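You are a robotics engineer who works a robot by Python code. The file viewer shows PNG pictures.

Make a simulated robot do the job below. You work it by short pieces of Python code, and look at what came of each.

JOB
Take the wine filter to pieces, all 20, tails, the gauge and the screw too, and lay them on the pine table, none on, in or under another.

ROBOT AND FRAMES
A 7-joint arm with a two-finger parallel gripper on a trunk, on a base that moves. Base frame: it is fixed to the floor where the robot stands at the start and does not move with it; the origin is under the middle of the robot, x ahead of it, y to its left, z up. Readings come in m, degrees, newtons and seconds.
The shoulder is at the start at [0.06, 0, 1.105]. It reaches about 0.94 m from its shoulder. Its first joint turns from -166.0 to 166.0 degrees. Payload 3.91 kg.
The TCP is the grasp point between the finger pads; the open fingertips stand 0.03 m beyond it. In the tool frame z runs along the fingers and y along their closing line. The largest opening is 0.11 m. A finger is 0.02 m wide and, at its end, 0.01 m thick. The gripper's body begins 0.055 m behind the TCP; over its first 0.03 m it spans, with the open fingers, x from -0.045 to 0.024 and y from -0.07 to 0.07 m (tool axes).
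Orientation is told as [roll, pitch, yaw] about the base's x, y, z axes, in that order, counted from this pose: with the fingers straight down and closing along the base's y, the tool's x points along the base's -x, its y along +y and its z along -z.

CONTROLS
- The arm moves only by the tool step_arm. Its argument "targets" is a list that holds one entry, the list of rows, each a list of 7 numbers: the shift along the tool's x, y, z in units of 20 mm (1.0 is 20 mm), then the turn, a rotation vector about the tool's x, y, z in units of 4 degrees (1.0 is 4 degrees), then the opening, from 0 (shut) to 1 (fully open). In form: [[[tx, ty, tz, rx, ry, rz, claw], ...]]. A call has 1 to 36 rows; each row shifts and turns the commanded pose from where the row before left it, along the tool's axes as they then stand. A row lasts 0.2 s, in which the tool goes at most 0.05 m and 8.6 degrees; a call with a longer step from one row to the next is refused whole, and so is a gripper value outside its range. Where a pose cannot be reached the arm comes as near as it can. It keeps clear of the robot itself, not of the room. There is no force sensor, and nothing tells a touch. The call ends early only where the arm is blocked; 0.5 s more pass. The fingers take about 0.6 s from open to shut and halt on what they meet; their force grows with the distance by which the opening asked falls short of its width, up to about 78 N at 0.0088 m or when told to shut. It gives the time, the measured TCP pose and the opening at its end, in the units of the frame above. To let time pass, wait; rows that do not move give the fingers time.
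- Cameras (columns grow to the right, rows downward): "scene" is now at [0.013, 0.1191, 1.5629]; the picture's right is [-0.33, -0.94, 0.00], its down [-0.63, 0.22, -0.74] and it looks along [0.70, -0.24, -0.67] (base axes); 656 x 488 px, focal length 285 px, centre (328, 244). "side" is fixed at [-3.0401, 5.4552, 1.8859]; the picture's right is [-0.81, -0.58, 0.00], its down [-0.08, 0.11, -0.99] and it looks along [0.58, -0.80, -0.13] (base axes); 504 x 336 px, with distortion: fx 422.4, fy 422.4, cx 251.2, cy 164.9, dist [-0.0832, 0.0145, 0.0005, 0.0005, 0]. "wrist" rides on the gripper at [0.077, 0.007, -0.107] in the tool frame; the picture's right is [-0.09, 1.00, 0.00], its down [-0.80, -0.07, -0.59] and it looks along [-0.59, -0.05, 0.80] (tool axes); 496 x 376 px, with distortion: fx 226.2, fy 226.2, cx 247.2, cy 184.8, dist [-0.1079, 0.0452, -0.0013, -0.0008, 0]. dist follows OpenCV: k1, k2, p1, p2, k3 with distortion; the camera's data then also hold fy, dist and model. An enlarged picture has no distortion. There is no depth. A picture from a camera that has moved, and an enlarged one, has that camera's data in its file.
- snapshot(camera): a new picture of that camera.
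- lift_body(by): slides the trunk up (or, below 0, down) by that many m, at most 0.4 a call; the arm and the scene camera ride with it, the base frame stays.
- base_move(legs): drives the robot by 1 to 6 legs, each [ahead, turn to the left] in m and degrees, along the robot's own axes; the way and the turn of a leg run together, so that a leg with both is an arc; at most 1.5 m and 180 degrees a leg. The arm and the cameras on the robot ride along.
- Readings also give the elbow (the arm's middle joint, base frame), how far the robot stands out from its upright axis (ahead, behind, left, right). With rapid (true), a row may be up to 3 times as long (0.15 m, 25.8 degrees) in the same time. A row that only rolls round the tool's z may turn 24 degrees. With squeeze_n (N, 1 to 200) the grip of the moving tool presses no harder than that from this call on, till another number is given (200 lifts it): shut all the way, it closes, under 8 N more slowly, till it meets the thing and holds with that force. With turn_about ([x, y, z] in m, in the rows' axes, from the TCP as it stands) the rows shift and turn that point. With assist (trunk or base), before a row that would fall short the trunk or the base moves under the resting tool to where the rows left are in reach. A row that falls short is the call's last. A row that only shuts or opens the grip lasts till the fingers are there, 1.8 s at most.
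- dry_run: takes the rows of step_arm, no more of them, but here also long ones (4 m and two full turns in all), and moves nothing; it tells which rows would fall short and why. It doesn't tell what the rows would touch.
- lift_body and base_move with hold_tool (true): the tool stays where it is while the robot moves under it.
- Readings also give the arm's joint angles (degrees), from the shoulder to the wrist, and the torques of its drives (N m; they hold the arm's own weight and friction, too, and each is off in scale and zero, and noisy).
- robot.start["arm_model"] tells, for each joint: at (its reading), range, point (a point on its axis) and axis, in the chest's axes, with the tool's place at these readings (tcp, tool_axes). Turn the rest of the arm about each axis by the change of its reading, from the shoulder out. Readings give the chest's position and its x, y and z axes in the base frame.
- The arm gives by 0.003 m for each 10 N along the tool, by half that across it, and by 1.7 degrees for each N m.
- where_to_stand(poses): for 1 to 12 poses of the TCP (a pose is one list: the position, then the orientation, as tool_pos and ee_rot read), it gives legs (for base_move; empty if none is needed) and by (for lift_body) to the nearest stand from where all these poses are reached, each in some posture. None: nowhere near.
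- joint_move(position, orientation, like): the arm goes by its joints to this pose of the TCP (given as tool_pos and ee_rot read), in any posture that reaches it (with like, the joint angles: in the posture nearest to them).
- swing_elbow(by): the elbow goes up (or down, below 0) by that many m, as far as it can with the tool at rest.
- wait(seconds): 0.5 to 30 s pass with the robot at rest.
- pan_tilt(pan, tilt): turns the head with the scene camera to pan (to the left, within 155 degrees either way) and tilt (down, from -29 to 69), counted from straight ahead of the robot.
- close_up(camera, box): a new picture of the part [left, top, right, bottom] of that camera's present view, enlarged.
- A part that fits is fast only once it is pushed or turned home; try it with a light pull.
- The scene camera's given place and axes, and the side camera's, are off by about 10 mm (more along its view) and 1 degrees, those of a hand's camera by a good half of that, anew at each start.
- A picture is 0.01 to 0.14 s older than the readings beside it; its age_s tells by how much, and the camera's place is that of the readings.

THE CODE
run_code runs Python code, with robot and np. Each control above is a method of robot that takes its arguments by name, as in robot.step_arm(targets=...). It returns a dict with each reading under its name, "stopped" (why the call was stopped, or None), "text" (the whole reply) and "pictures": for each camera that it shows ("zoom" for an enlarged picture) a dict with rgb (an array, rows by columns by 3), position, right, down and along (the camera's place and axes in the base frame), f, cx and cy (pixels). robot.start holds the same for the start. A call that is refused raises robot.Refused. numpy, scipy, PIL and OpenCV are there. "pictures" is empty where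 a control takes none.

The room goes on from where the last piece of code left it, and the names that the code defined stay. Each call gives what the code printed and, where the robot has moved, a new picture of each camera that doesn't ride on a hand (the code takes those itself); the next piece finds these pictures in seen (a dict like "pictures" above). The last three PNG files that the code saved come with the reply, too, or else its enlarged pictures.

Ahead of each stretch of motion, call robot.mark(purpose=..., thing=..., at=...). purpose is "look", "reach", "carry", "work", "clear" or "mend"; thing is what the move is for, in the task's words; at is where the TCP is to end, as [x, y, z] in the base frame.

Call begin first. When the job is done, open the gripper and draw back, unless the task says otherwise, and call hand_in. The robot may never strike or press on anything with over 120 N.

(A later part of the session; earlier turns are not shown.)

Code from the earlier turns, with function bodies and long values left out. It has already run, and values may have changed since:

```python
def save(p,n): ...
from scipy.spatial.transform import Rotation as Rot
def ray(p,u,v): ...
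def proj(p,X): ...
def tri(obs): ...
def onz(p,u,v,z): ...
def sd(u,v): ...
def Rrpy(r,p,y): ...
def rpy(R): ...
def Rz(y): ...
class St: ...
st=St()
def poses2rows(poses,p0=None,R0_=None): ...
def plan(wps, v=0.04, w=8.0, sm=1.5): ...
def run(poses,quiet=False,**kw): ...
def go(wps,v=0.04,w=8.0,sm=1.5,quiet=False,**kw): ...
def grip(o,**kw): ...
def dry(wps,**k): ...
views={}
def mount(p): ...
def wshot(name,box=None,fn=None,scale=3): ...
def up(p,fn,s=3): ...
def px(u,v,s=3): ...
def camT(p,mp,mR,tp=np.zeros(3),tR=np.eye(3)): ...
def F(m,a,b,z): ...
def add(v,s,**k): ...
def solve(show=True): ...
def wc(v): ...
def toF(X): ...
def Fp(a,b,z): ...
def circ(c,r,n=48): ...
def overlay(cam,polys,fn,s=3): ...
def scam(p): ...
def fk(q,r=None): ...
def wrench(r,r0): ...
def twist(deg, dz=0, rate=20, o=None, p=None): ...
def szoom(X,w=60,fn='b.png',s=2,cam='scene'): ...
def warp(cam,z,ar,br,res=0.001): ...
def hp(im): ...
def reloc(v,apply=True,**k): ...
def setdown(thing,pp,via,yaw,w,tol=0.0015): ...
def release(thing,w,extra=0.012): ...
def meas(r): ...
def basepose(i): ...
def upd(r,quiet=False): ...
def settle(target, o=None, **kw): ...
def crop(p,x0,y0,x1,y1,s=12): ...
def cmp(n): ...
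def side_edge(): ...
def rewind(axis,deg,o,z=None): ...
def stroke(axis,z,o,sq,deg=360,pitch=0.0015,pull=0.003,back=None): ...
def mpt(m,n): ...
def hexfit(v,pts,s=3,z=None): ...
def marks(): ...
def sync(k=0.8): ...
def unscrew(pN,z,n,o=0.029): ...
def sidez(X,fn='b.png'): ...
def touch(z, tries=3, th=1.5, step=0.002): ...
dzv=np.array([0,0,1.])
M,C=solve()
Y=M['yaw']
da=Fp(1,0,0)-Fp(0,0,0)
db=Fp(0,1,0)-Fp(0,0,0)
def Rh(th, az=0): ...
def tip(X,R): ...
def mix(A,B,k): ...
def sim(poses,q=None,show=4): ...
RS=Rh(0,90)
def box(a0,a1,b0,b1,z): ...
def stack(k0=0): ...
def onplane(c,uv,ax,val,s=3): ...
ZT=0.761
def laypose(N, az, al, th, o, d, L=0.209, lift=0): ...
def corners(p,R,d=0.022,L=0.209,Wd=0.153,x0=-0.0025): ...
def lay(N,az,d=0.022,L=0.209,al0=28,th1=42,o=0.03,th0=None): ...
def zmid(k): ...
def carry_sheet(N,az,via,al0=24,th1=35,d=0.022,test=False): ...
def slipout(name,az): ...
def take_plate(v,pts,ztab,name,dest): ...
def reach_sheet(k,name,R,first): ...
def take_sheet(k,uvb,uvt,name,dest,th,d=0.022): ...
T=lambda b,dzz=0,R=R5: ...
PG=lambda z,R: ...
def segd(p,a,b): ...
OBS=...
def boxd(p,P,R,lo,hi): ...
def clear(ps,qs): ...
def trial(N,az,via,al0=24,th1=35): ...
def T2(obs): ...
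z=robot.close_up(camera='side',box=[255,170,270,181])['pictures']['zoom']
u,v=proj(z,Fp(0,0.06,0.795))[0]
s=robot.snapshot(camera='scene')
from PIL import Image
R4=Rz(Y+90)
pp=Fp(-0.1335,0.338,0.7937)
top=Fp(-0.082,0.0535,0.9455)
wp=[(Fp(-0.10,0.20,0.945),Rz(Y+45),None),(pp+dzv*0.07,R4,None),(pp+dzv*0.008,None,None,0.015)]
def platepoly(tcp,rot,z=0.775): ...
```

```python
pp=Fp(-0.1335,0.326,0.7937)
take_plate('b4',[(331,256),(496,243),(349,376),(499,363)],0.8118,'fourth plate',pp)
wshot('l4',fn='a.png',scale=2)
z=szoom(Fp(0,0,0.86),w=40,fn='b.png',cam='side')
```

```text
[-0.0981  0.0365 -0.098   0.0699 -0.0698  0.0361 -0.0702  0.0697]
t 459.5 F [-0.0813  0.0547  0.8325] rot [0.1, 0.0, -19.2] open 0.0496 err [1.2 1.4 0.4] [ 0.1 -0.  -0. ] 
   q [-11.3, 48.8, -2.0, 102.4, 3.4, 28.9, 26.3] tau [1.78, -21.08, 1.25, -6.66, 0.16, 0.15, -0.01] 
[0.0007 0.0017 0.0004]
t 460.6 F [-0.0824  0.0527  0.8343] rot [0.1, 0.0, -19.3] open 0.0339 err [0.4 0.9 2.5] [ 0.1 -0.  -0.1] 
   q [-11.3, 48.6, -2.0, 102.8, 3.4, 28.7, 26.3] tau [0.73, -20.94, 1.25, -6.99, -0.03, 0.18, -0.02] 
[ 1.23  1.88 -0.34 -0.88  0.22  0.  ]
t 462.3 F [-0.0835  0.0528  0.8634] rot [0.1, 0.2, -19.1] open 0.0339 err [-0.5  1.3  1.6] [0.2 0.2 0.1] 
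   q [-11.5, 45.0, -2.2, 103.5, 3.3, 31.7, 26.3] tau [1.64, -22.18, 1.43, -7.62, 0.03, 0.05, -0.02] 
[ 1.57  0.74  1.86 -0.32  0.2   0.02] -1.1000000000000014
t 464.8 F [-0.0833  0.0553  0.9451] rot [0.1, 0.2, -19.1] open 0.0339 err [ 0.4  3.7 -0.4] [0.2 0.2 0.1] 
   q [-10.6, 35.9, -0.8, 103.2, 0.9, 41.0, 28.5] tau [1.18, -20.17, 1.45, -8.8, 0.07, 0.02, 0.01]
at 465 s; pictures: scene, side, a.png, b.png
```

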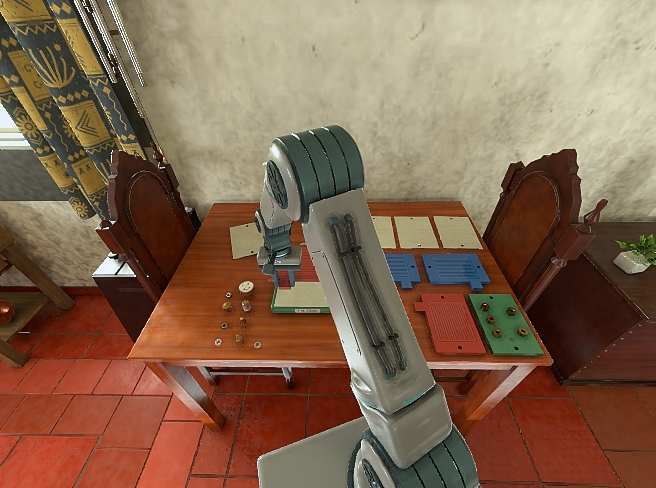

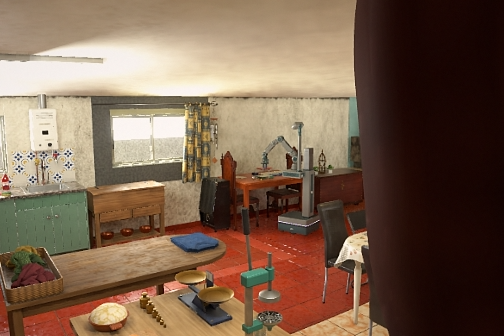

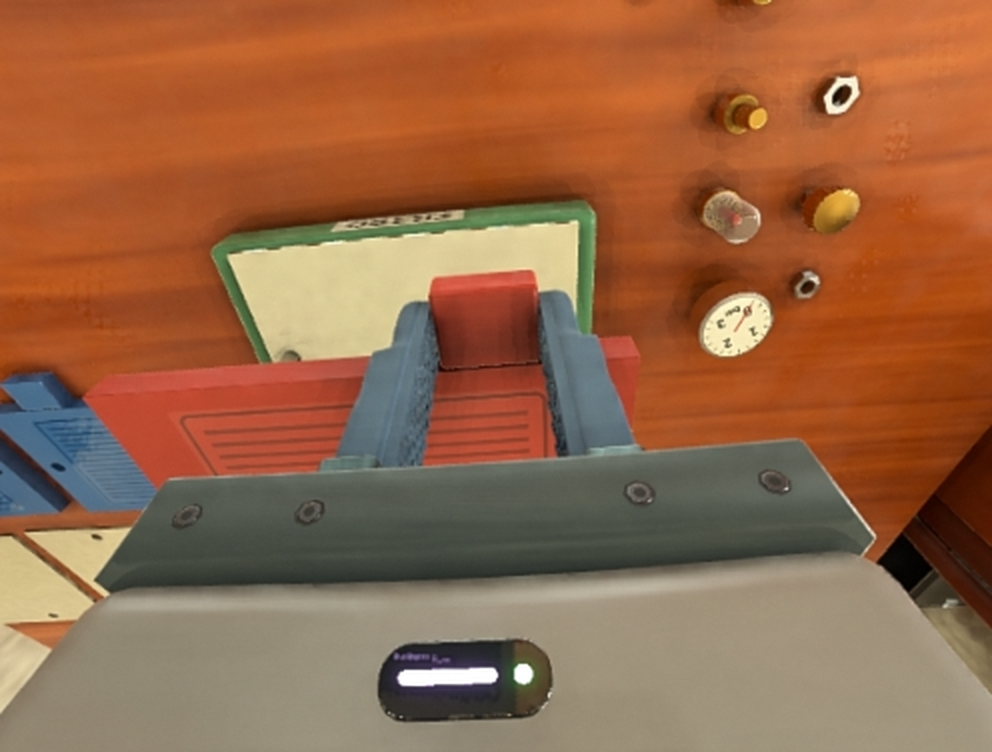

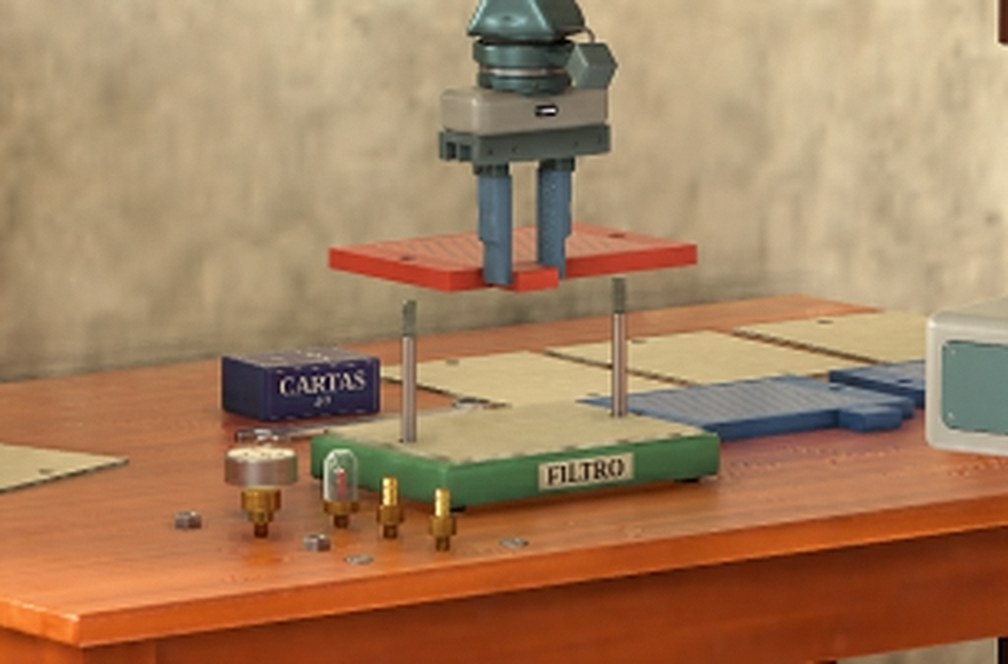

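```python
wshot('l4r',box=[95,95,185,165]); wshot('l4l',box=[225,85,315,155])
sync(0.7)
go([(Fp(-0.10,0.20,0.945),Rz(Y+45),None),(pp+dzv*0.07,R4,None),(pp+dzv*0.008,None,None,0.015)],v=0.035,w=7,sm=2)
print(touch(0.7918,th=2.5,step=0.0015))
wshot('p4d',fn='a.png',scale=2)
z=szoom(Fp(-0.08,0.36,0.79),w=40,fn='b.png',cam='side')
```

```text
t 469.2 F [-0.1343  0.3249  0.8033] rot [0.1, 0.0, 70.6] open 0.0339 err [-1.1 -0.8  1.6] [ 0.   0.1 -0.2] 
   q [-24.7, 69.1, 17.5, 63.9, -21.4, 50.0, -25.4] tau [1.63, -27.81, 4.38, -9.12, 0.21, -0.12, 0.01] 
t 469.9 F [-0.1345  0.3238  0.7955] rot [0.2, 0.1, 70.6] open 0.0339 err [-1.7 -1.8  4.8] [-0.   0.2 -0.2] 
   q [-24.7, 70.1, 17.4, 63.5, -21.5, 49.6, -25.4] tau [2.04, -24.2, 3.1, -7.58, -0.09, -0.59, 0.02] 
fz -6.21
True
at 470 s; pictures: scene, side, a.png, b.png
```

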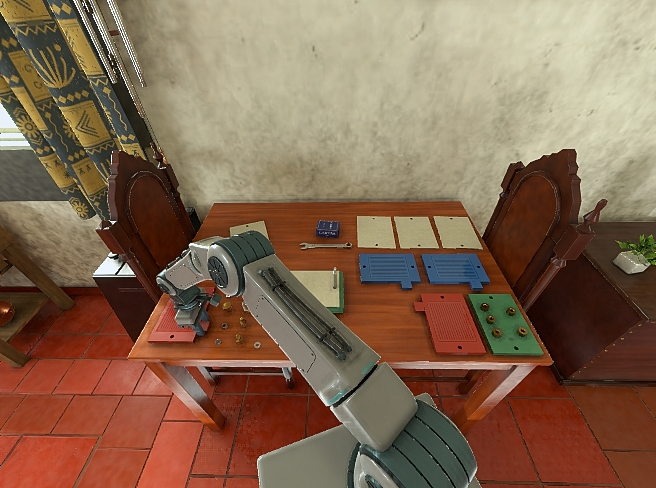

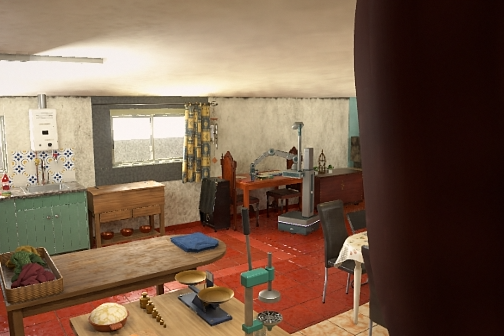

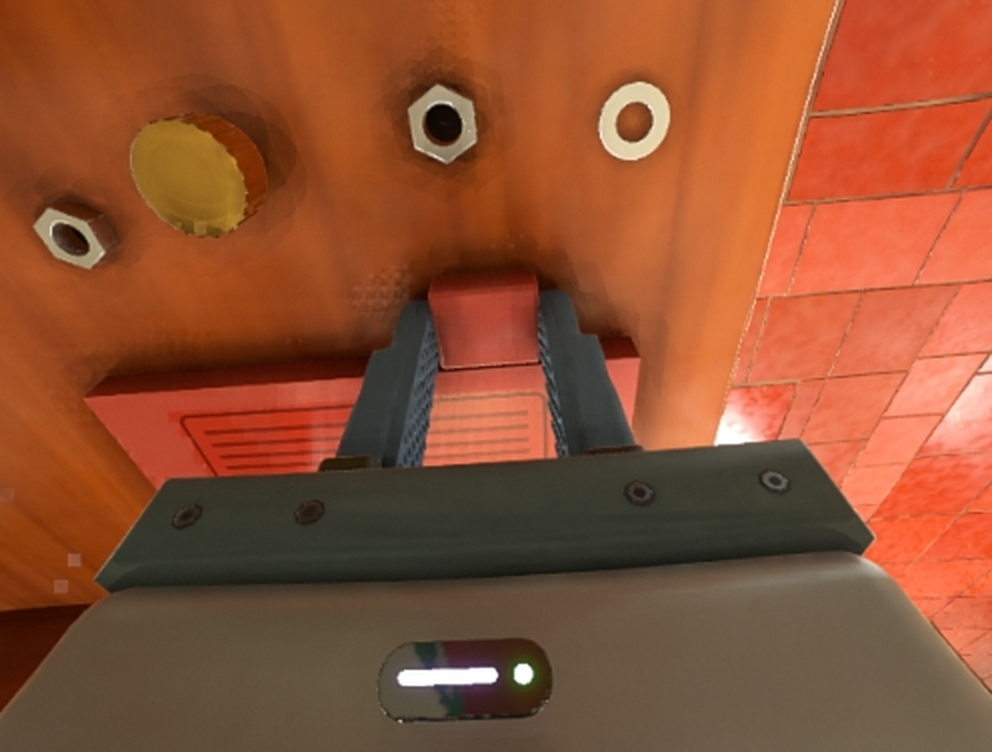

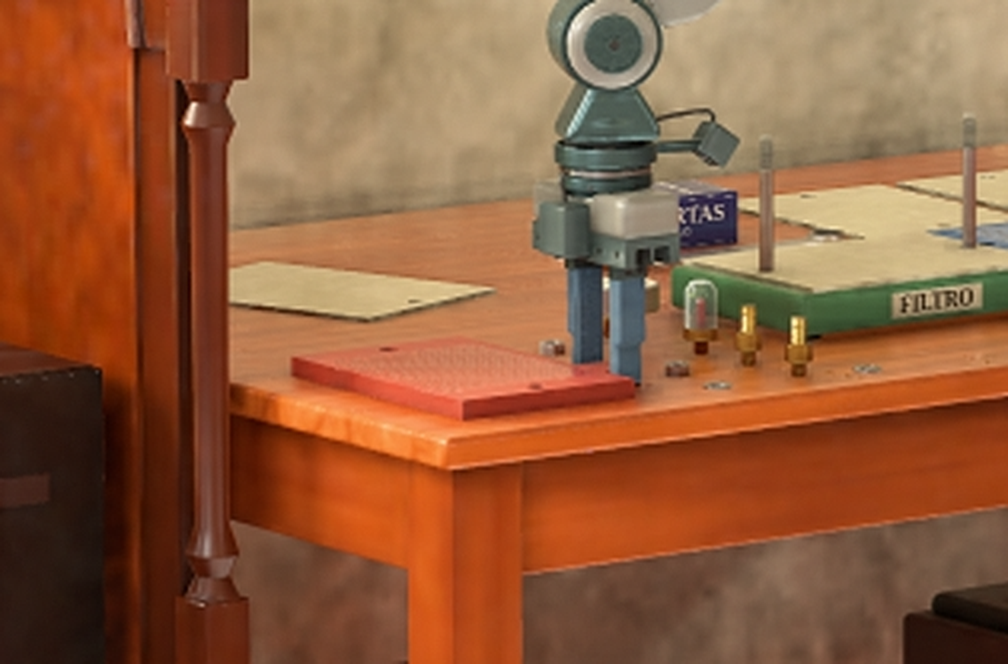

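```python
release('fourth plate',0.034,0.015)
zs1=szoom(Fp(0,-0.04,0.795),w=90,fn='a.png',s=2)
zs2=szoom(Fp(0,0,0.80),w=18,fn='b.png',cam='side')
a=views['l4r']['rgb']; b=views['l4l']['rgb']
Image.fromarray(np.concatenate([a,b[:a.shape[0]] if b.shape[0]>=a.shape[0] else np.pad(b,((0,a.shape[0]-b.shape[0]),(0,0),(0,0)))],1)).resize((a.shape[1]*3,int(a.shape[0]*1.5)),Image.LANCZOS).save('c.png')
print(list(views.keys()))
```

```text
['w0', 'f0', 'w0b', 'f1', 'r1', 'f1a', 'f1b', 'sz0', 'sz1', 'sz2', 'dz', 'g1', 'g1f', 't', 'h1', 'h2', 'i1', 'j1', 'k1', 'v1', 'n1', 'wl', 'n2', 'wr', 'hd', 'hp', 'p1', 't2', 'b1', 'p2', 't0', 'b2', 'p3', 'b3', 'p4', 'b4', 'b4z', 'l4', 'l4r', 'l4l', 'p4d']
at 471 s; pictures: scene, side, a.png, b.png, c.png
```

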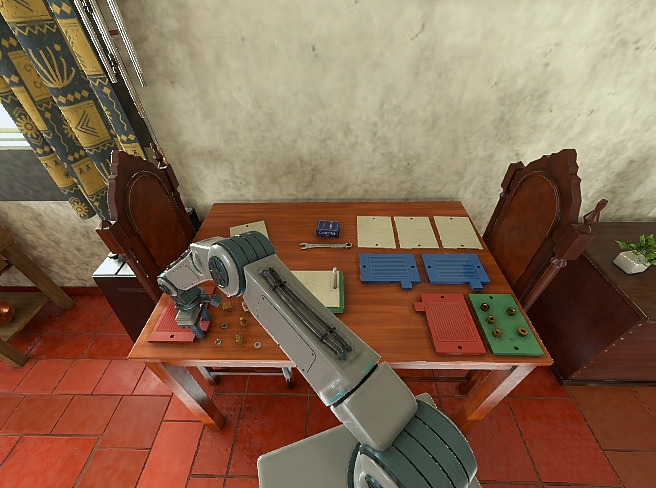

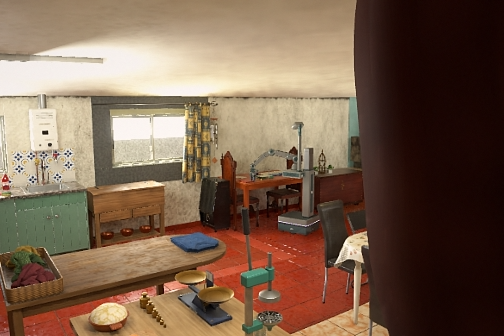

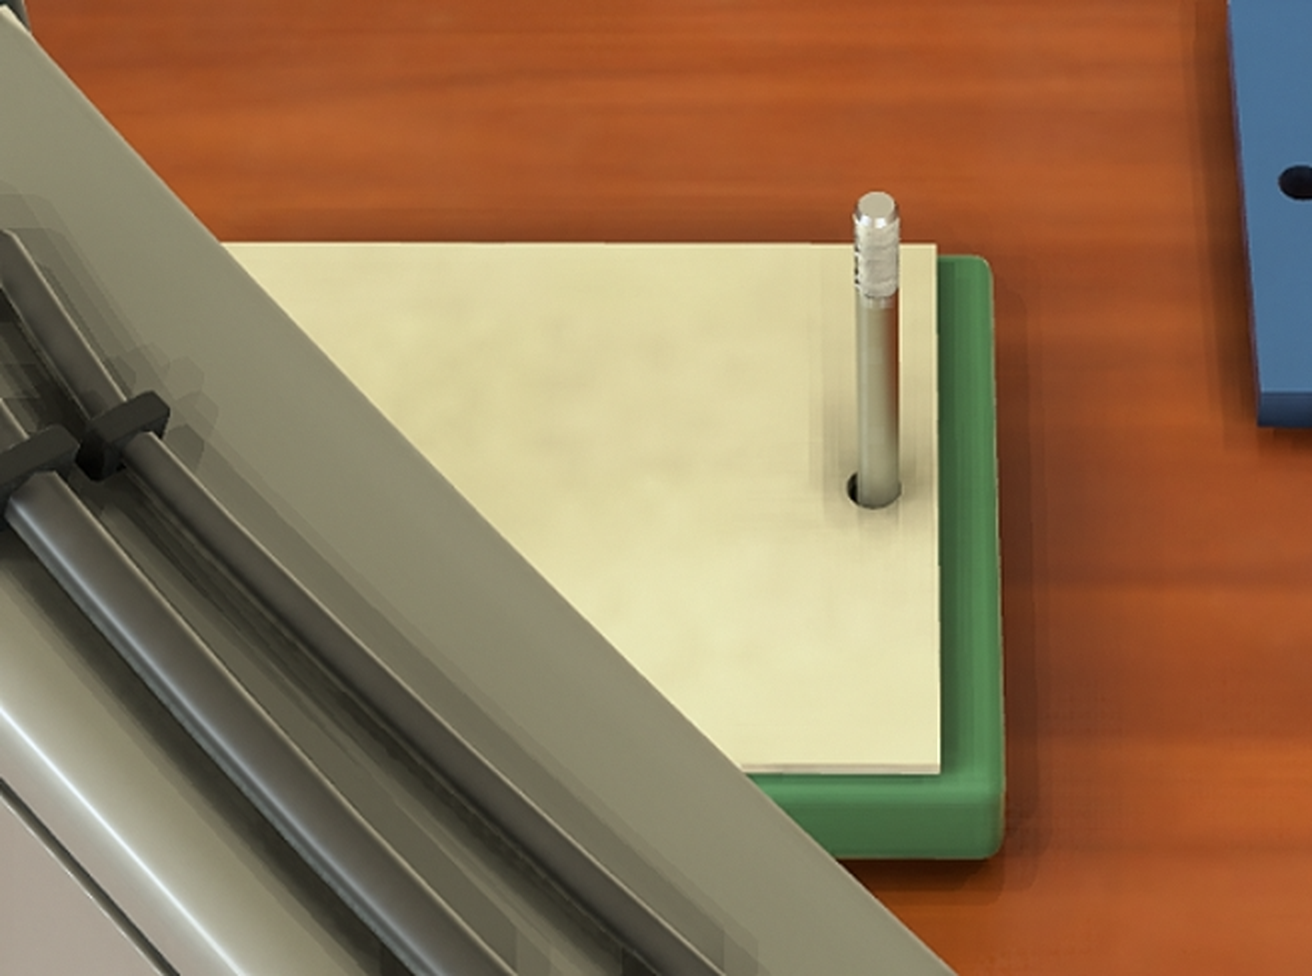

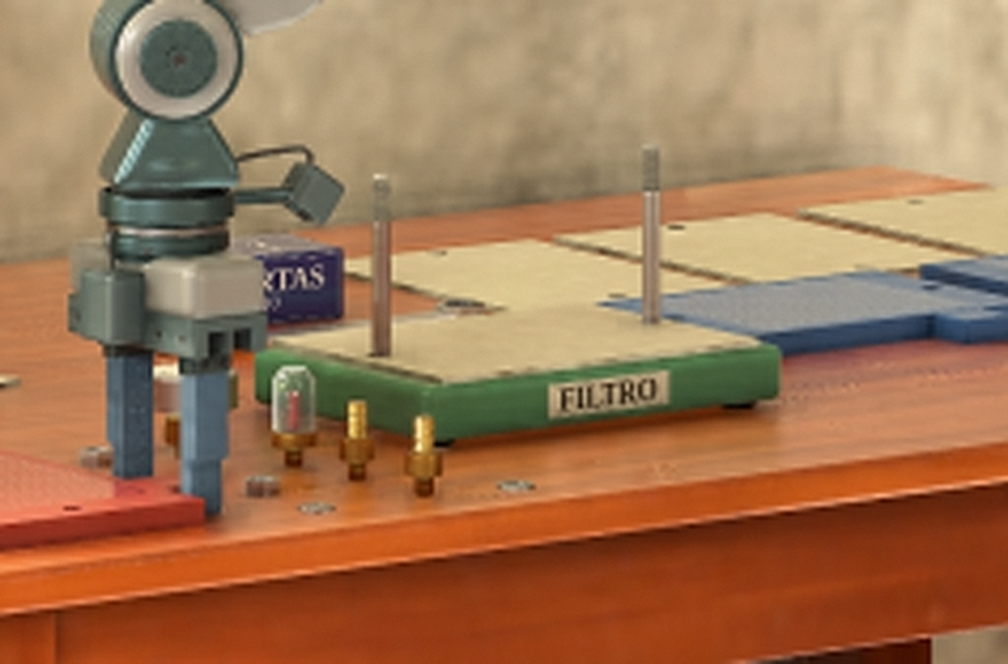

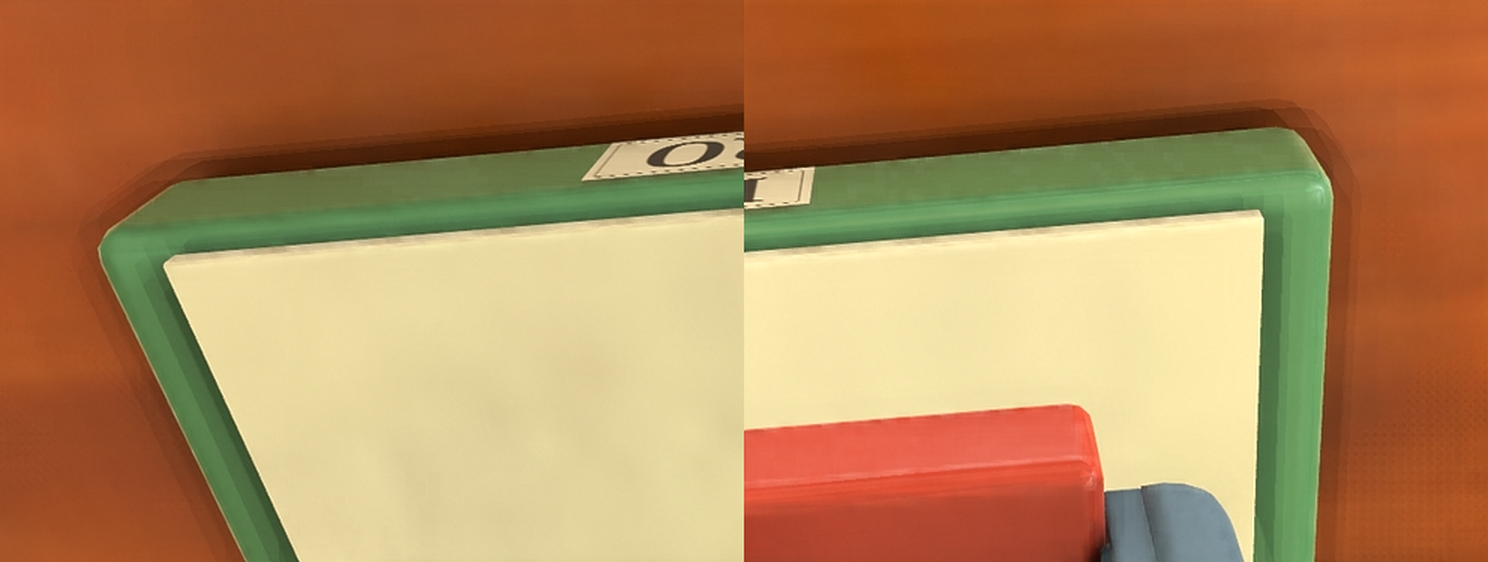

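```python
wshot('ft1',box=[180,130,250,183],fn='a.png',scale=2)
wshot('ft2',box=[250,125,320,178],fn='b.png',scale=2)
print(st.r['opening'], OBS.keys())
z=szoom(Fp(-0.1335,0.326,0.80),w=12,fn='c.png',cam='side')
```

```text
0.0492 dict_keys(['rodL', 'rodR', 'gaugeB', 'gaugeL', 'gaugeC', 'glass', 'screw', 'tail'])
at 471 s; pictures: a.png, b.png, c.png
```

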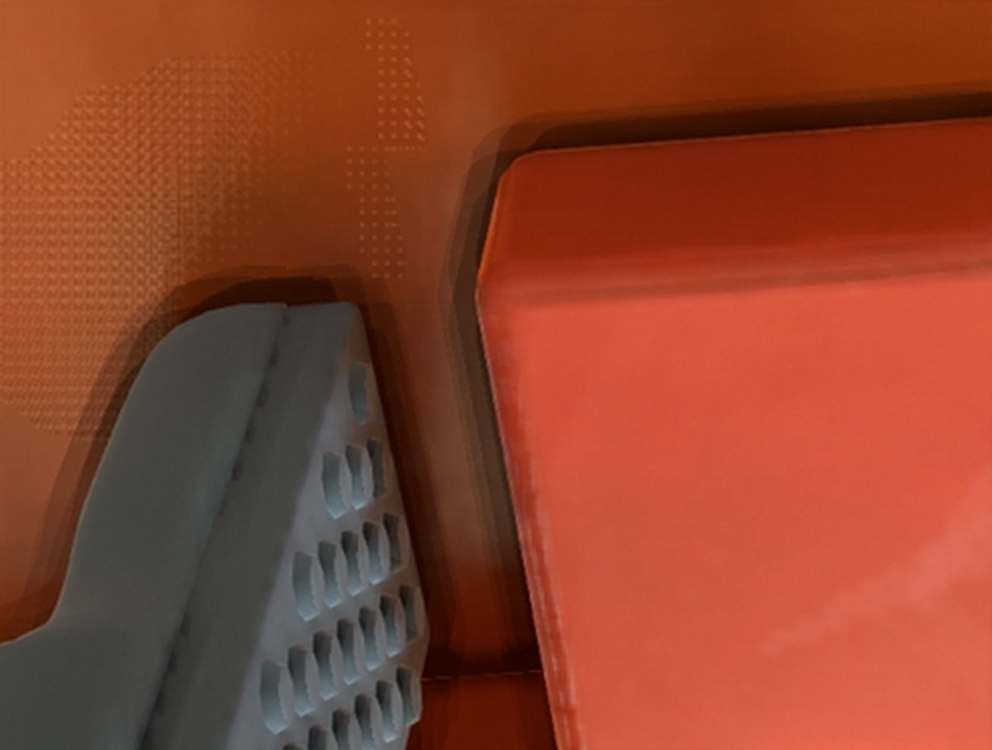

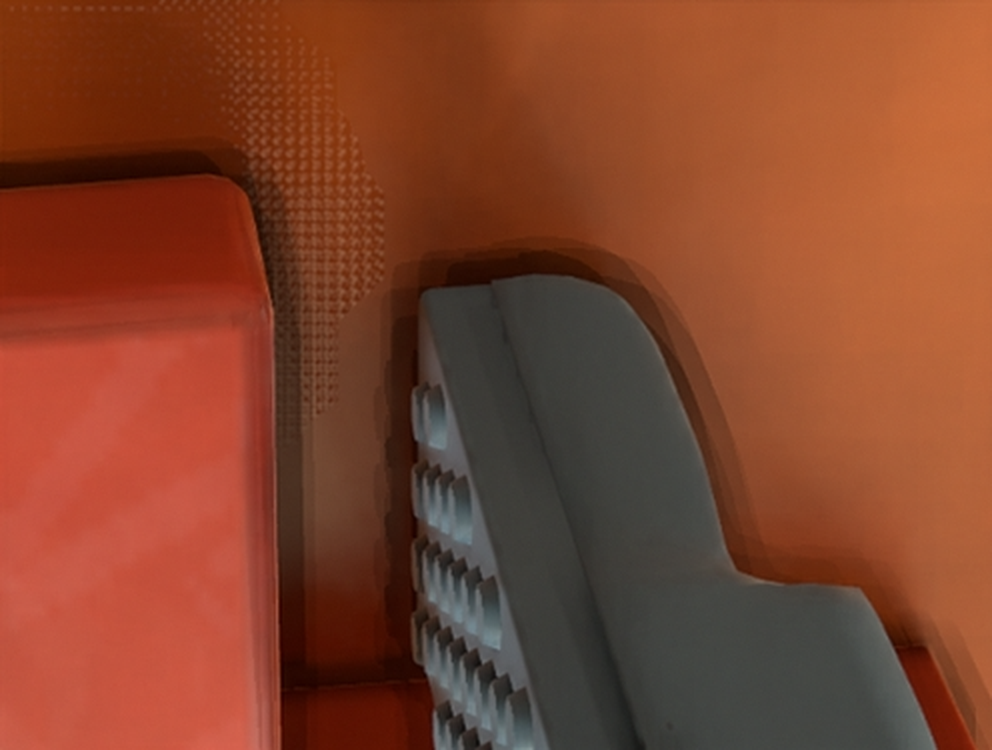

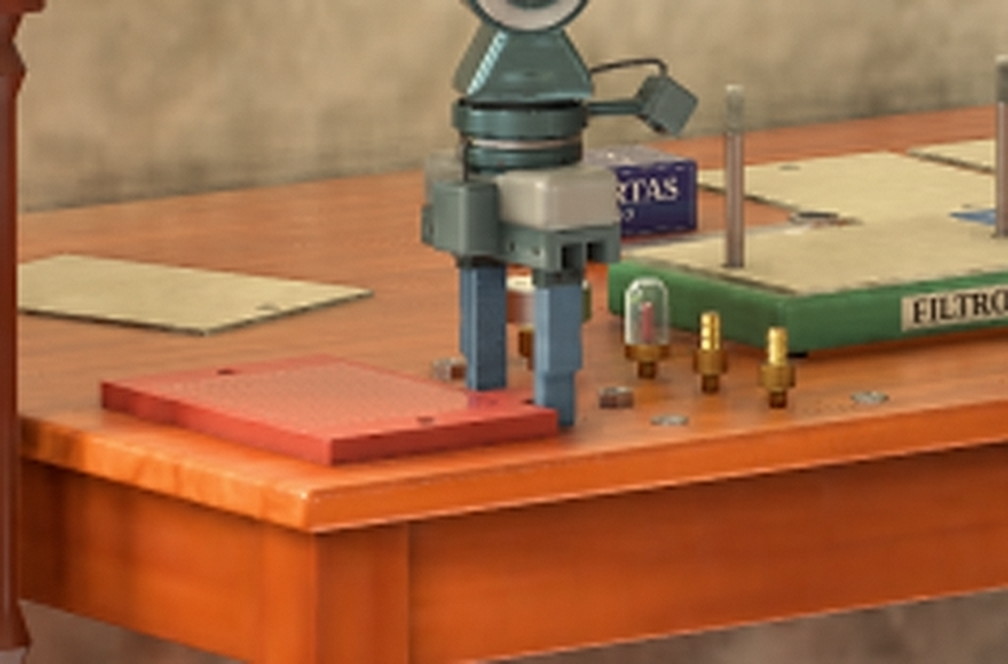

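```python
def toolray(v,uv,s=2):
    p=views[v]; c=camT(p,C['mp'],C['mR'],np.zeros(3),np.eye(3)) if False else wc(v)
    ps=C['pose'].get(p['id']) or basepose(p['id']); o,d=ray(c,*px(*uv,s)); return ps[1].T@(o-ps[0]),ps[1].T@d
for v,uv in [('ft1',(357,304)),('ft1',(428,632)),('ft1',(286,305)),('ft2',(421,291)),('ft2',(494,283))]:
    o,d=toolray(v,uv); print(v,uv,'z=.03',(o+d*(0.03-o[2])/d[2]).round(4),' x=.01',(o+d*(0.01-o[0])/d[0]).round(4))
# sheet corner
for v,uv,zz in [('l4r',(164,265),0.799),('l4r',(175,255),0.7955),('l4l',(1263-744,217),0.799),('l4l',(1259-744,210),0.7955)]:
    print(v,toF(onz(wc(v),*px(*uv,1.5),zz)))
c=scam(zs1)
for uv,zz in [((940,764),0.799),((940,773),0.7955),((936,243),0.799),((1001,790),0.792),((996,500),0.7915),((874,490),0.799),((877,207),0.8945)]:
    print(uv,toF(onz(c,*px(*uv,2),zz)))
print(tri([(wc('l4r'),*px(164,265,1.5)),(c,*px(940,764,2))]), toF(tri([(wc('l4r'),*px(164,265,1.5)),(c,*px(940,764,2))])[0]))
```

```text
ft1 (357, 304) z=.03 [ 0.0091 -0.0248  0.03  ]  x=.01 [ 0.01   -0.0244  0.0282]
ft1 (428, 632) z=.03 [-0.0097 -0.0248  0.03  ]  x=.01 [ 0.01   -0.0174 -0.0003]
ft1 (286, 305) z=.03 [ 0.0093 -0.0281  0.03  ]  x=.01 [ 0.01   -0.0278  0.0287]
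ft2 (421, 291) z=.03 [0.0093 0.0252 0.03  ]  x=.01 [0.01   0.025  0.0285]
ft2 (494, 283) z=.03 [0.0094 0.0286 0.03  ]  x=.01 [0.01   0.0285 0.0288]
l4r [-0.0754 -0.1003  0.799 ]
l4r [-0.0756 -0.1002  0.7955]
l4l [-0.0755  0.1062  0.799 ]
l4l [-0.0754  0.1062  0.7955]
(940, 764) [-0.0775 -0.103   0.799 ]
(940, 773) [-0.0773 -0.103   0.7955]
(936, 243) [ 0.0747 -0.1035  0.799 ]
(1001, 790) [-0.0792 -0.1164  0.792 ]
(996, 500) [ 0.0012 -0.1169  0.7915]
(874, 490) [-0.0019 -0.0885  0.799 ]
(877, 207) [-0.0013 -0.0896  0.8945]
(array([ 0.5203, -0.0641,  0.7944]), [np.float64(0.0002070225019239845), np.float64(0.00020702250192411383)]) [-0.074  -0.1032  0.7944]
at 471 s; pictures: none, as the robot has not moved
```

```python
FA=np.c_[da,db,dzv]
def Rp(th,psi,rho): return Rot.from_rotvec(dzv*np.radians(psi)).as_matrix()@Rot.from_rotvec(-db*np.radians(rho)).as_matrix()@Rh(th,90)
def atC(Cf,R,o,side=1,back=0): return Fp(*Cf)-R@np.array([-0.0095,side*o/2,0.03-back]),R,o
def boxpts(x0,x1,y0,y1,z0,z1,d=0.001):
    g=[np.linspace(u,v,max(2,int(abs(v-u)/d)+1)) for u,v in((x0,x1),(y0,y1),(z0,z1))]; P=np.stack(np.meshgrid(*g,indexing='ij'),-1).reshape(-1,3)
    m=(np.isclose(P[:,0],x0)|np.isclose(P[:,0],x1)).astype(int)+(np.isclose(P[:,1],y0)|np.isclose(P[:,1],y1))+(np.isclose(P[:,2],z0)|np.isclose(P[:,2],z1)); return P[m>=1]
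FING=np.r_[boxpts(-0.0095,0.0095,0,0.0105,0.005,0.03),boxpts(-0.01,0.01,0,0.016,-0.05,0.005,0.002)]
BODY=np.r_[boxpts(-0.045,0.024,-0.055,0.055,-0.11,-0.055,0.005),boxpts(0.06,0.10,-0.013,0.027,-0.135,-0.095,0.005)]
def inF(P,p,R): return ((p+P@R.T)-Fp(0,0,0))@FA
def fing(p,R,o,side): return inF((FING+[0,o/2,0])*[1,side,1],p,R)
def sdbox(P,lo,hi):
    c=(np.array(lo)+hi)/2; h=(np.array(hi)-lo)/2; q=np.abs(P-c)-h; return np.linalg.norm(np.maximum(q,0),axis=1)+np.minimum(q.max(1),0)
ZB=0.7955; BE=-0.1025
def report(Cf,th,psi,rho,o,h0=0.0015):
    p,R,o=atC(Cf,Rp(th,psi,rho),o); U,L=fing(p,R,o,1),fing(p,R,o,-1); al=np.arcsin(max(Cf[2]-ZB-h0,0)/0.153)
    ac=Cf[0]+0.0765*np.cos(al)
    base=lambda P:sdbox(P,(ac-0.0802,-0.119,0.766),(ac+0.078,0.119,ZB)).min()
    Q=np.array([[np.cos(al),0,np.sin(al)],[0,1,0],[-np.sin(al),0,np.cos(al)]]); loc=lambda P:(P-[Cf[0],0,Cf[2]])@Q
    sh=lambda P:sdbox(loc(P),(0,BE,-h0),(0.153,0.106,0.0036-h0)).min()
    t=loc(inF(np.array([[-0.0095,-o/2,0.03]]),p,R))[0]; B=inF(BODY,p,R)
    ey=FA.T@R[:,1]@Q; ez=FA.T@-R[:,2]@Q
    print('al %.1f o %.0f| U-base %.1f L-base %.1f L-table %.1f L-sheet %.1f U-sheet %.2f| Ltip in a %.1f b %.1f z %.1f| lean y %.0f shaft %.0f| rod %.0f'%(np.degrees(al),o*1e3,base(U)*1e3,base(L)*1e3,(L[:,2].min()-ZT)*1e3,sh(L)*1e3,sh(U)*1e3,t[0]*1e3,(t[1]-BE)*1e3,(t[2]+h0)*1e3,np.degrees(np.arctan2(ey[0],ey[2])),np.degrees(np.arctan2(ez[0],ez[2])),1e3*(np.hypot(B[:,0]-ac,B[:,1]+0.0895).min()-0.005)))
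bC=BE+0.021
KEY=[(-0.0753,0.0015,68,14,6,0.044),(-0.0735,0.004,68,15,6,0.044),(-0.072,0.009,68,18,7,0.044),(-0.0705,0.015,68,22,8,0.043),(-0.0695,0.019,67,25,9,0.039),(-0.0685,0.022,64,27,10,0.034),(-0.0675,0.0245,60,29,12,0.029),(-0.0665,0.0265,55,30,14,0.0245),(-0.0658,0.028,50,30,16,0.0205)]
for a_,h_,th,psi,rho,o in KEY: report((a_,bC,ZB+h_),th,psi,rho,o)
def atCk(k): return atC((k[0],bC,ZB+k[1]),Rp(*k[2:5]),k[5])
P0=atC((-0.083,bC,ZB+0.004),Rp(68,14,6),0.044)
wp=[(st.p+dzv*0.05,None,None,0.02),(Fp(-0.135,0.22,0.895),None,None),(P0[0]+dzv*0.05-da*0.03+db*0.03,P0[1],0.044),(P0[0]+dzv*0.012-da*0.006,None,None,0.02),(P0[0],None,None,0.008)]
wp[1]=(wp[1][0],mix(st.R,P0[1],0.25) if False else (Rot.from_matrix(st.R)*Rot.from_rotvec((Rot.from_matrix(st.R).inv()*Rot.from_matrix(P0[1])).as_rotvec()*0.25)).as_matrix(),None)
ps=plan(wp,v=0.04,w=7,sm=2); qs=sim(ps); print(clear(ps,qs))
ps2=[atCk(k) for k in KEY]; q2=sim(ps2,qs[-1]); print(q2.round())
for R,hh in [(Rp(30,20,10),0.028),(Rp(15,10,0),0.033),(Rp(4,0,-8),0.038),(RS,0.05),(RS,0.12)]:
    q2=sim([atC((-0.05,-0.0805,ZB+hh),R,0.01)]*3,q2[-1])
```

```text
al 0.0 o 44| U-base 1.1 L-base 1.7 L-table 13.7 L-sheet 22.5 U-sheet -0.00| Ltip in a 11.5 b -18.2 z -14.9| lean y -35 shaft -0| rod 40
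al 0.9 o 44| U-base 3.6 L-base 1.5 L-table 16.2 L-sheet 22.2 U-sheet -0.00| Ltip in a 12.5 b -18.0 z -14.7| lean y -38 shaft -1| rod 40
al 2.8 o 44| U-base 8.4 L-base 0.7 L-table 20.9 L-sheet 21.3 U-sheet -0.00| Ltip in a 15.3 b -17.2 z -14.1| lean y -44 shaft -2| rod 40
al 5.1 o 43| U-base 14.2 L-base -1.0 L-table 27.0 L-sheet 19.0 U-sheet 0.00| Ltip in a 18.4 b -15.1 z -12.9| lean y -52 shaft -4| rod 38
al 6.6 o 39| U-base 18.0 L-base 1.0 L-table 31.4 L-sheet 14.3 U-sheet -0.00| Ltip in a 18.9 b -10.5 z -11.5| lean y -56 shaft -4| rod 37
al 7.7 o 34| U-base 20.7 L-base 1.4 L-table 34.0 L-sheet 9.5 U-sheet -0.00| Ltip in a 18.0 b -5.1 z -10.9| lean y -55 shaft -4| rod 37
al 8.6 o 29| U-base 22.7 L-base 1.2 L-table 35.7 L-sheet 5.0 U-sheet -0.00| Ltip in a 16.8 b 0.5 z -10.3| lean y -55 shaft -3| rod 37
al 9.4 o 24| U-base 24.2 L-base 2.4 L-table 36.9 L-sheet 1.6 U-sheet -0.00| Ltip in a 15.0 b 5.3 z -9.8| lean y -53 shaft -1| rod 39
al 10.0 o 20| U-base 25.1 L-base 3.6 L-table 38.1 L-sheet -0.3 U-sheet -0.02| Ltip in a 13.0 b 9.2 z -9.1| lean y -51 shaft 1| rod 41
min [-25.  42.  17.  63. -22.  17. -26.] max [ 42.  70.  29. 122.   9.  51. -16.] end [ 41.  52.  27. 116.   6.  17. -26.] maxstep 8.0 elbow [-0.2263 -0.2988  1.313 ]
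{'rodL': np.float64(0.064), 'rodR': np.float64(0.053), 'gaugeB': np.float64(0.14), 'gaugeL': np.float64(0.117), 'gaugeC': np.float64(0.125), 'glass': np.float64(0.105), 'screw': np.float64(0.07), 'tail': np.float64(0.096)}
min [ 41.  52.  26. 104.   2.  18. -49.] max [ 57.  65.  42. 114.   6.  37. -26.] end [ 57.  65.  42. 104.   3.  37. -49.] maxstep 4.0 elbow [-0.2319 -0.3903  1.2426]
[[ 41.  53.  26. 114.   6.  18. -26.]
 [ 41.  53.  26. 113.   6.  19. -26.]
 [ 41.  53.  27. 113.   5.  20. -28.]
 [ 42.  52.  28. 112.   3.  22. -31.]
 [ 43.  53.  30. 111.   2.  24. -33.]
 [ 46.  55.  33. 110.   2.  27. -37.]
 [ 50.  58.  36. 108.   2.  30. -41.]
 [ 54.  61.  39. 106.   2.  34. -45.]
 [ 57.  65.  42. 104.   3.  37. -49.]]
min [ 60.  76.  45.  93.  10.  52. -47.] max [ 60.  76.  45.  93.  10.  52. -47.] end [ 60.  76.  45.  93.  10.  52. -47.] maxstep 0.0 elbow [-0.2283 -0.4192  1.1712]
min [ 64.  84.  46.  91.  18.  58. -43.] max [ 64.  84.  46.  91.  18.  58. -43.] end [ 64.  84.  46.  91.  18.  58. -43.] maxstep 0.0 elbow [-0.2404 -0.4426  1.1229]
min [ 70.  90.  48.  94.  26.  56. -42.] max [ 70.  90.  48.  94.  26.  56. -42.] end [ 70.  90.  48.  94.  26.  56. -42.] maxstep 0.0 elbow [-0.268  -0.4708  1.0818]
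min [ 72.  93.  51.  94.  25.  57. -49.] max [ 72.  93.  51.  94.  25.  57. -49.] end [ 72.  93.  51.  94.  25.  57. -49.] maxstep 0.0 elbow [-0.2778 -0.4777  1.0639]
min [ 75.  85.  55. 101.  28.  55. -45.] max [ 75.  85.  55. 101.  28.  55. -45.] end [ 75.  85.  55. 101.  28.  55. -45.] maxstep 0.0 elbow [-0.2876 -0.489   1.1149]
at 471 s; pictures: none, as the robot has not moved
```

```python
P0=atC((-0.094,bC,ZB+0.005),Rp(68,14,6),0.046)
wp=[(st.p+dzv*0.05,None,None,0.02),wp[1],(P0[0]+dzv*0.05-da*0.025+db*0.03,P0[1],0.046),(P0[0]+dzv*0.012-da*0.008,None,None,0.02),(P0[0],None,None,0.008)]
dry(wp,v=0.04,w=7,sm=2)
robot.mark(purpose='clear',thing='fourth plate',at=list(st.p+dzv*0.05))
ps=plan(wp,v=0.04,w=7,sm=2)
robot.mark(purpose='reach',thing='fifth sheet',at=list(P0[0]))
run(ps)
def Cnow(side=1): return toF(st.mp+st.mR@np.array([-0.0095,side*st.r['opening']/2,0.03]))
print(Cnow(),Cnow(-1))
wshot('s5a',fn='a.png',scale=2); wshot('s5az',box=[185,120,315,218],fn='b.png',scale=2)
z=szoom(Fp(-0.07,-0.08,0.80),w=14,fn='c.png',cam='side')
```

```text
every row is in reach
t 475.4 F [-0.0976 -0.1152  0.8214] rot [22.0, -5.9, -5.1] open 0.0464 err [-0.1  0.8  2.8] [0.  0.1 0.1] 
   q [41.8, 50.9, 27.0, 118.0, 7.5, 16.3, -26.9] tau [0.98, -18.64, 4.89, -4.46, 0.3, 0.21, 0.05] 
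[-0.0945 -0.0806  0.8034] [-0.0823 -0.1219  0.7861]
at 475 s; pictures: scene, side, a.png, b.png, c.png
```

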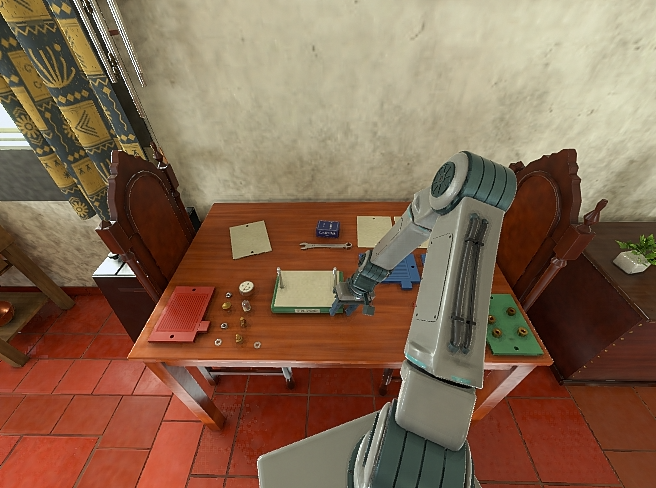

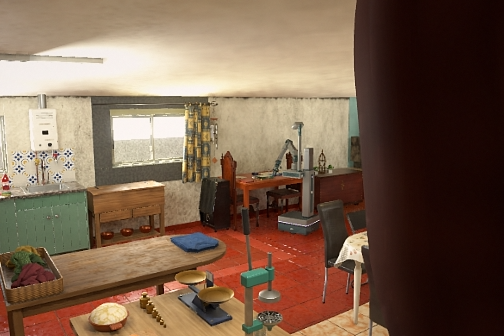

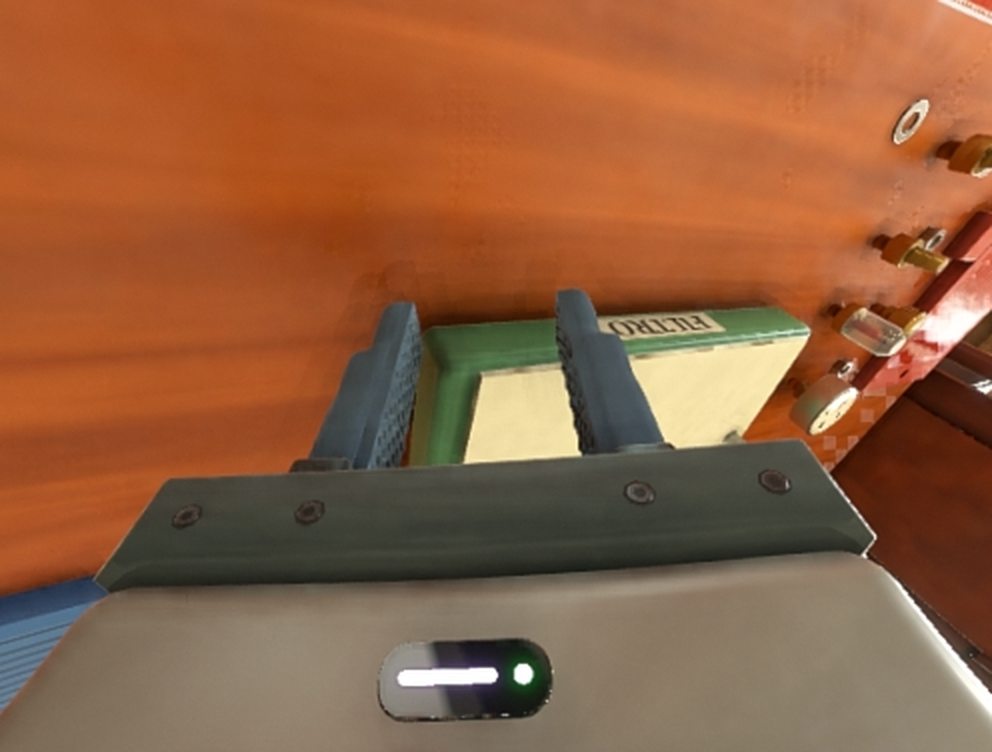

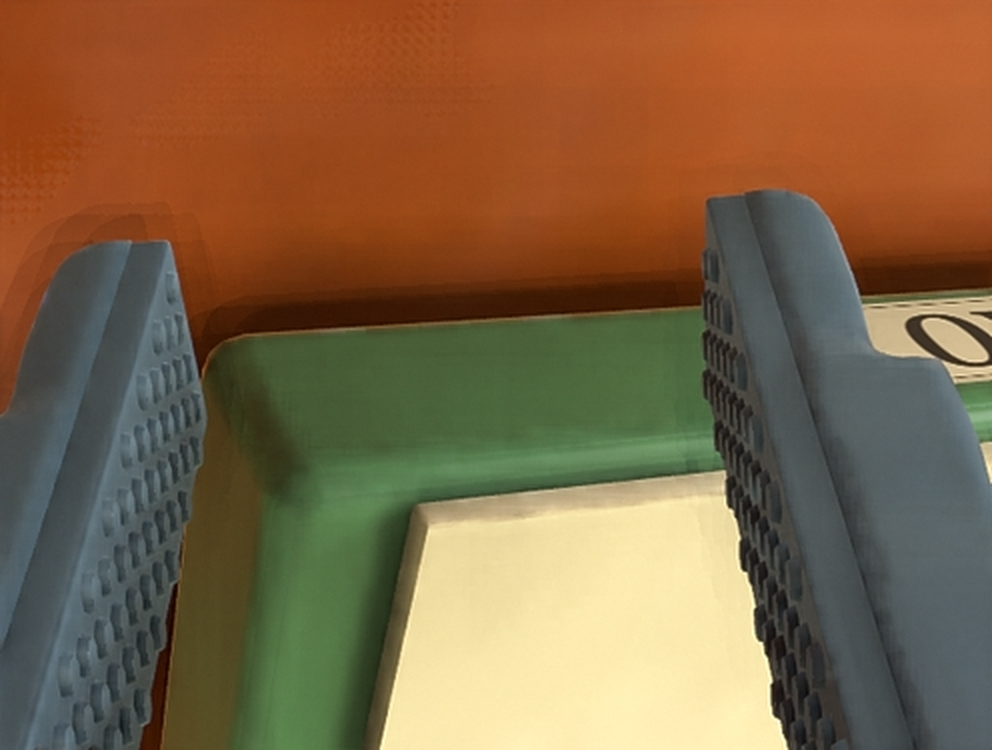

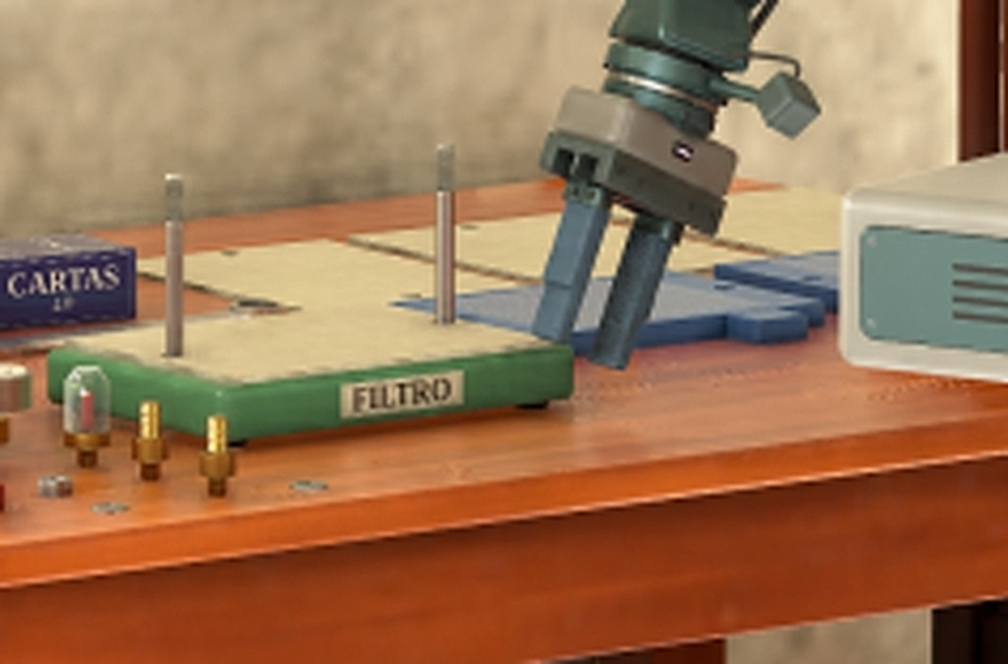

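```python
c=wc('s5az'); print('cam',toF(c['position']))
for uv,zz in [((428,524),0.799),((415,504),0.7955),((720,471),0.7955),((722,492),0.799),((381,749),0.799),((366,749),0.7955)]:
    print(uv,toF(onz(c,*px(*uv,2),zz)))
for nm,ob in [('l4r',(wc('l4r'),*px(164,265,1.5))),('scene',(scam(zs1),*px(940,764,2)))]:
    X,e=tri([(c,*px(428,524,2)),ob]); print(nm,toF(X),np.round(e,4))
zs3=szoom(Fp(-0.08,-0.10,0.80),w=40,fn='a.png',s=2)
overlay(scam(zs3),[[Fp(-0.076,0,0.799),Fp(-0.076,BE,0.799),Fp(0,BE,0.799)],[st.mp+st.mR@[x,y,z] for x,y,z in[(-0.0095,0.0232,0.03),(0.0095,0.0232,0.03),(0.0095,0.0232,0)]]],'b.png',2)
zd=robot.close_up(camera='side',box=[285,178,297,187])['pictures']['zoom']; print(zd['f'],zd['rgb'].shape)
Image.fromarray(z['rgb'][130:230,220:340]).resize((1200,1000),Image.BICUBIC).save('c.png')
```

```text
cam [-0.1745 -0.1673  0.9124]
(428, 524) [-0.0769 -0.1034  0.799 ]
(415, 504) [-0.0766 -0.1033  0.7955]
(720, 471) [-0.0766 -0.068   0.7955]
(722, 492) [-0.0767 -0.0699  0.799 ]
(381, 749) [-0.0463 -0.1032  0.799 ]
(366, 749) [-0.0428 -0.1031  0.7955]
l4r [-0.0746 -0.1019  0.7964] [0.0001 0.0001]
scene [-0.0767 -0.1031  0.7984] [0.0003 0.0003]
6232.2 (332, 504, 3)
at 475 s; pictures: a.png, b.png, c.png
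```

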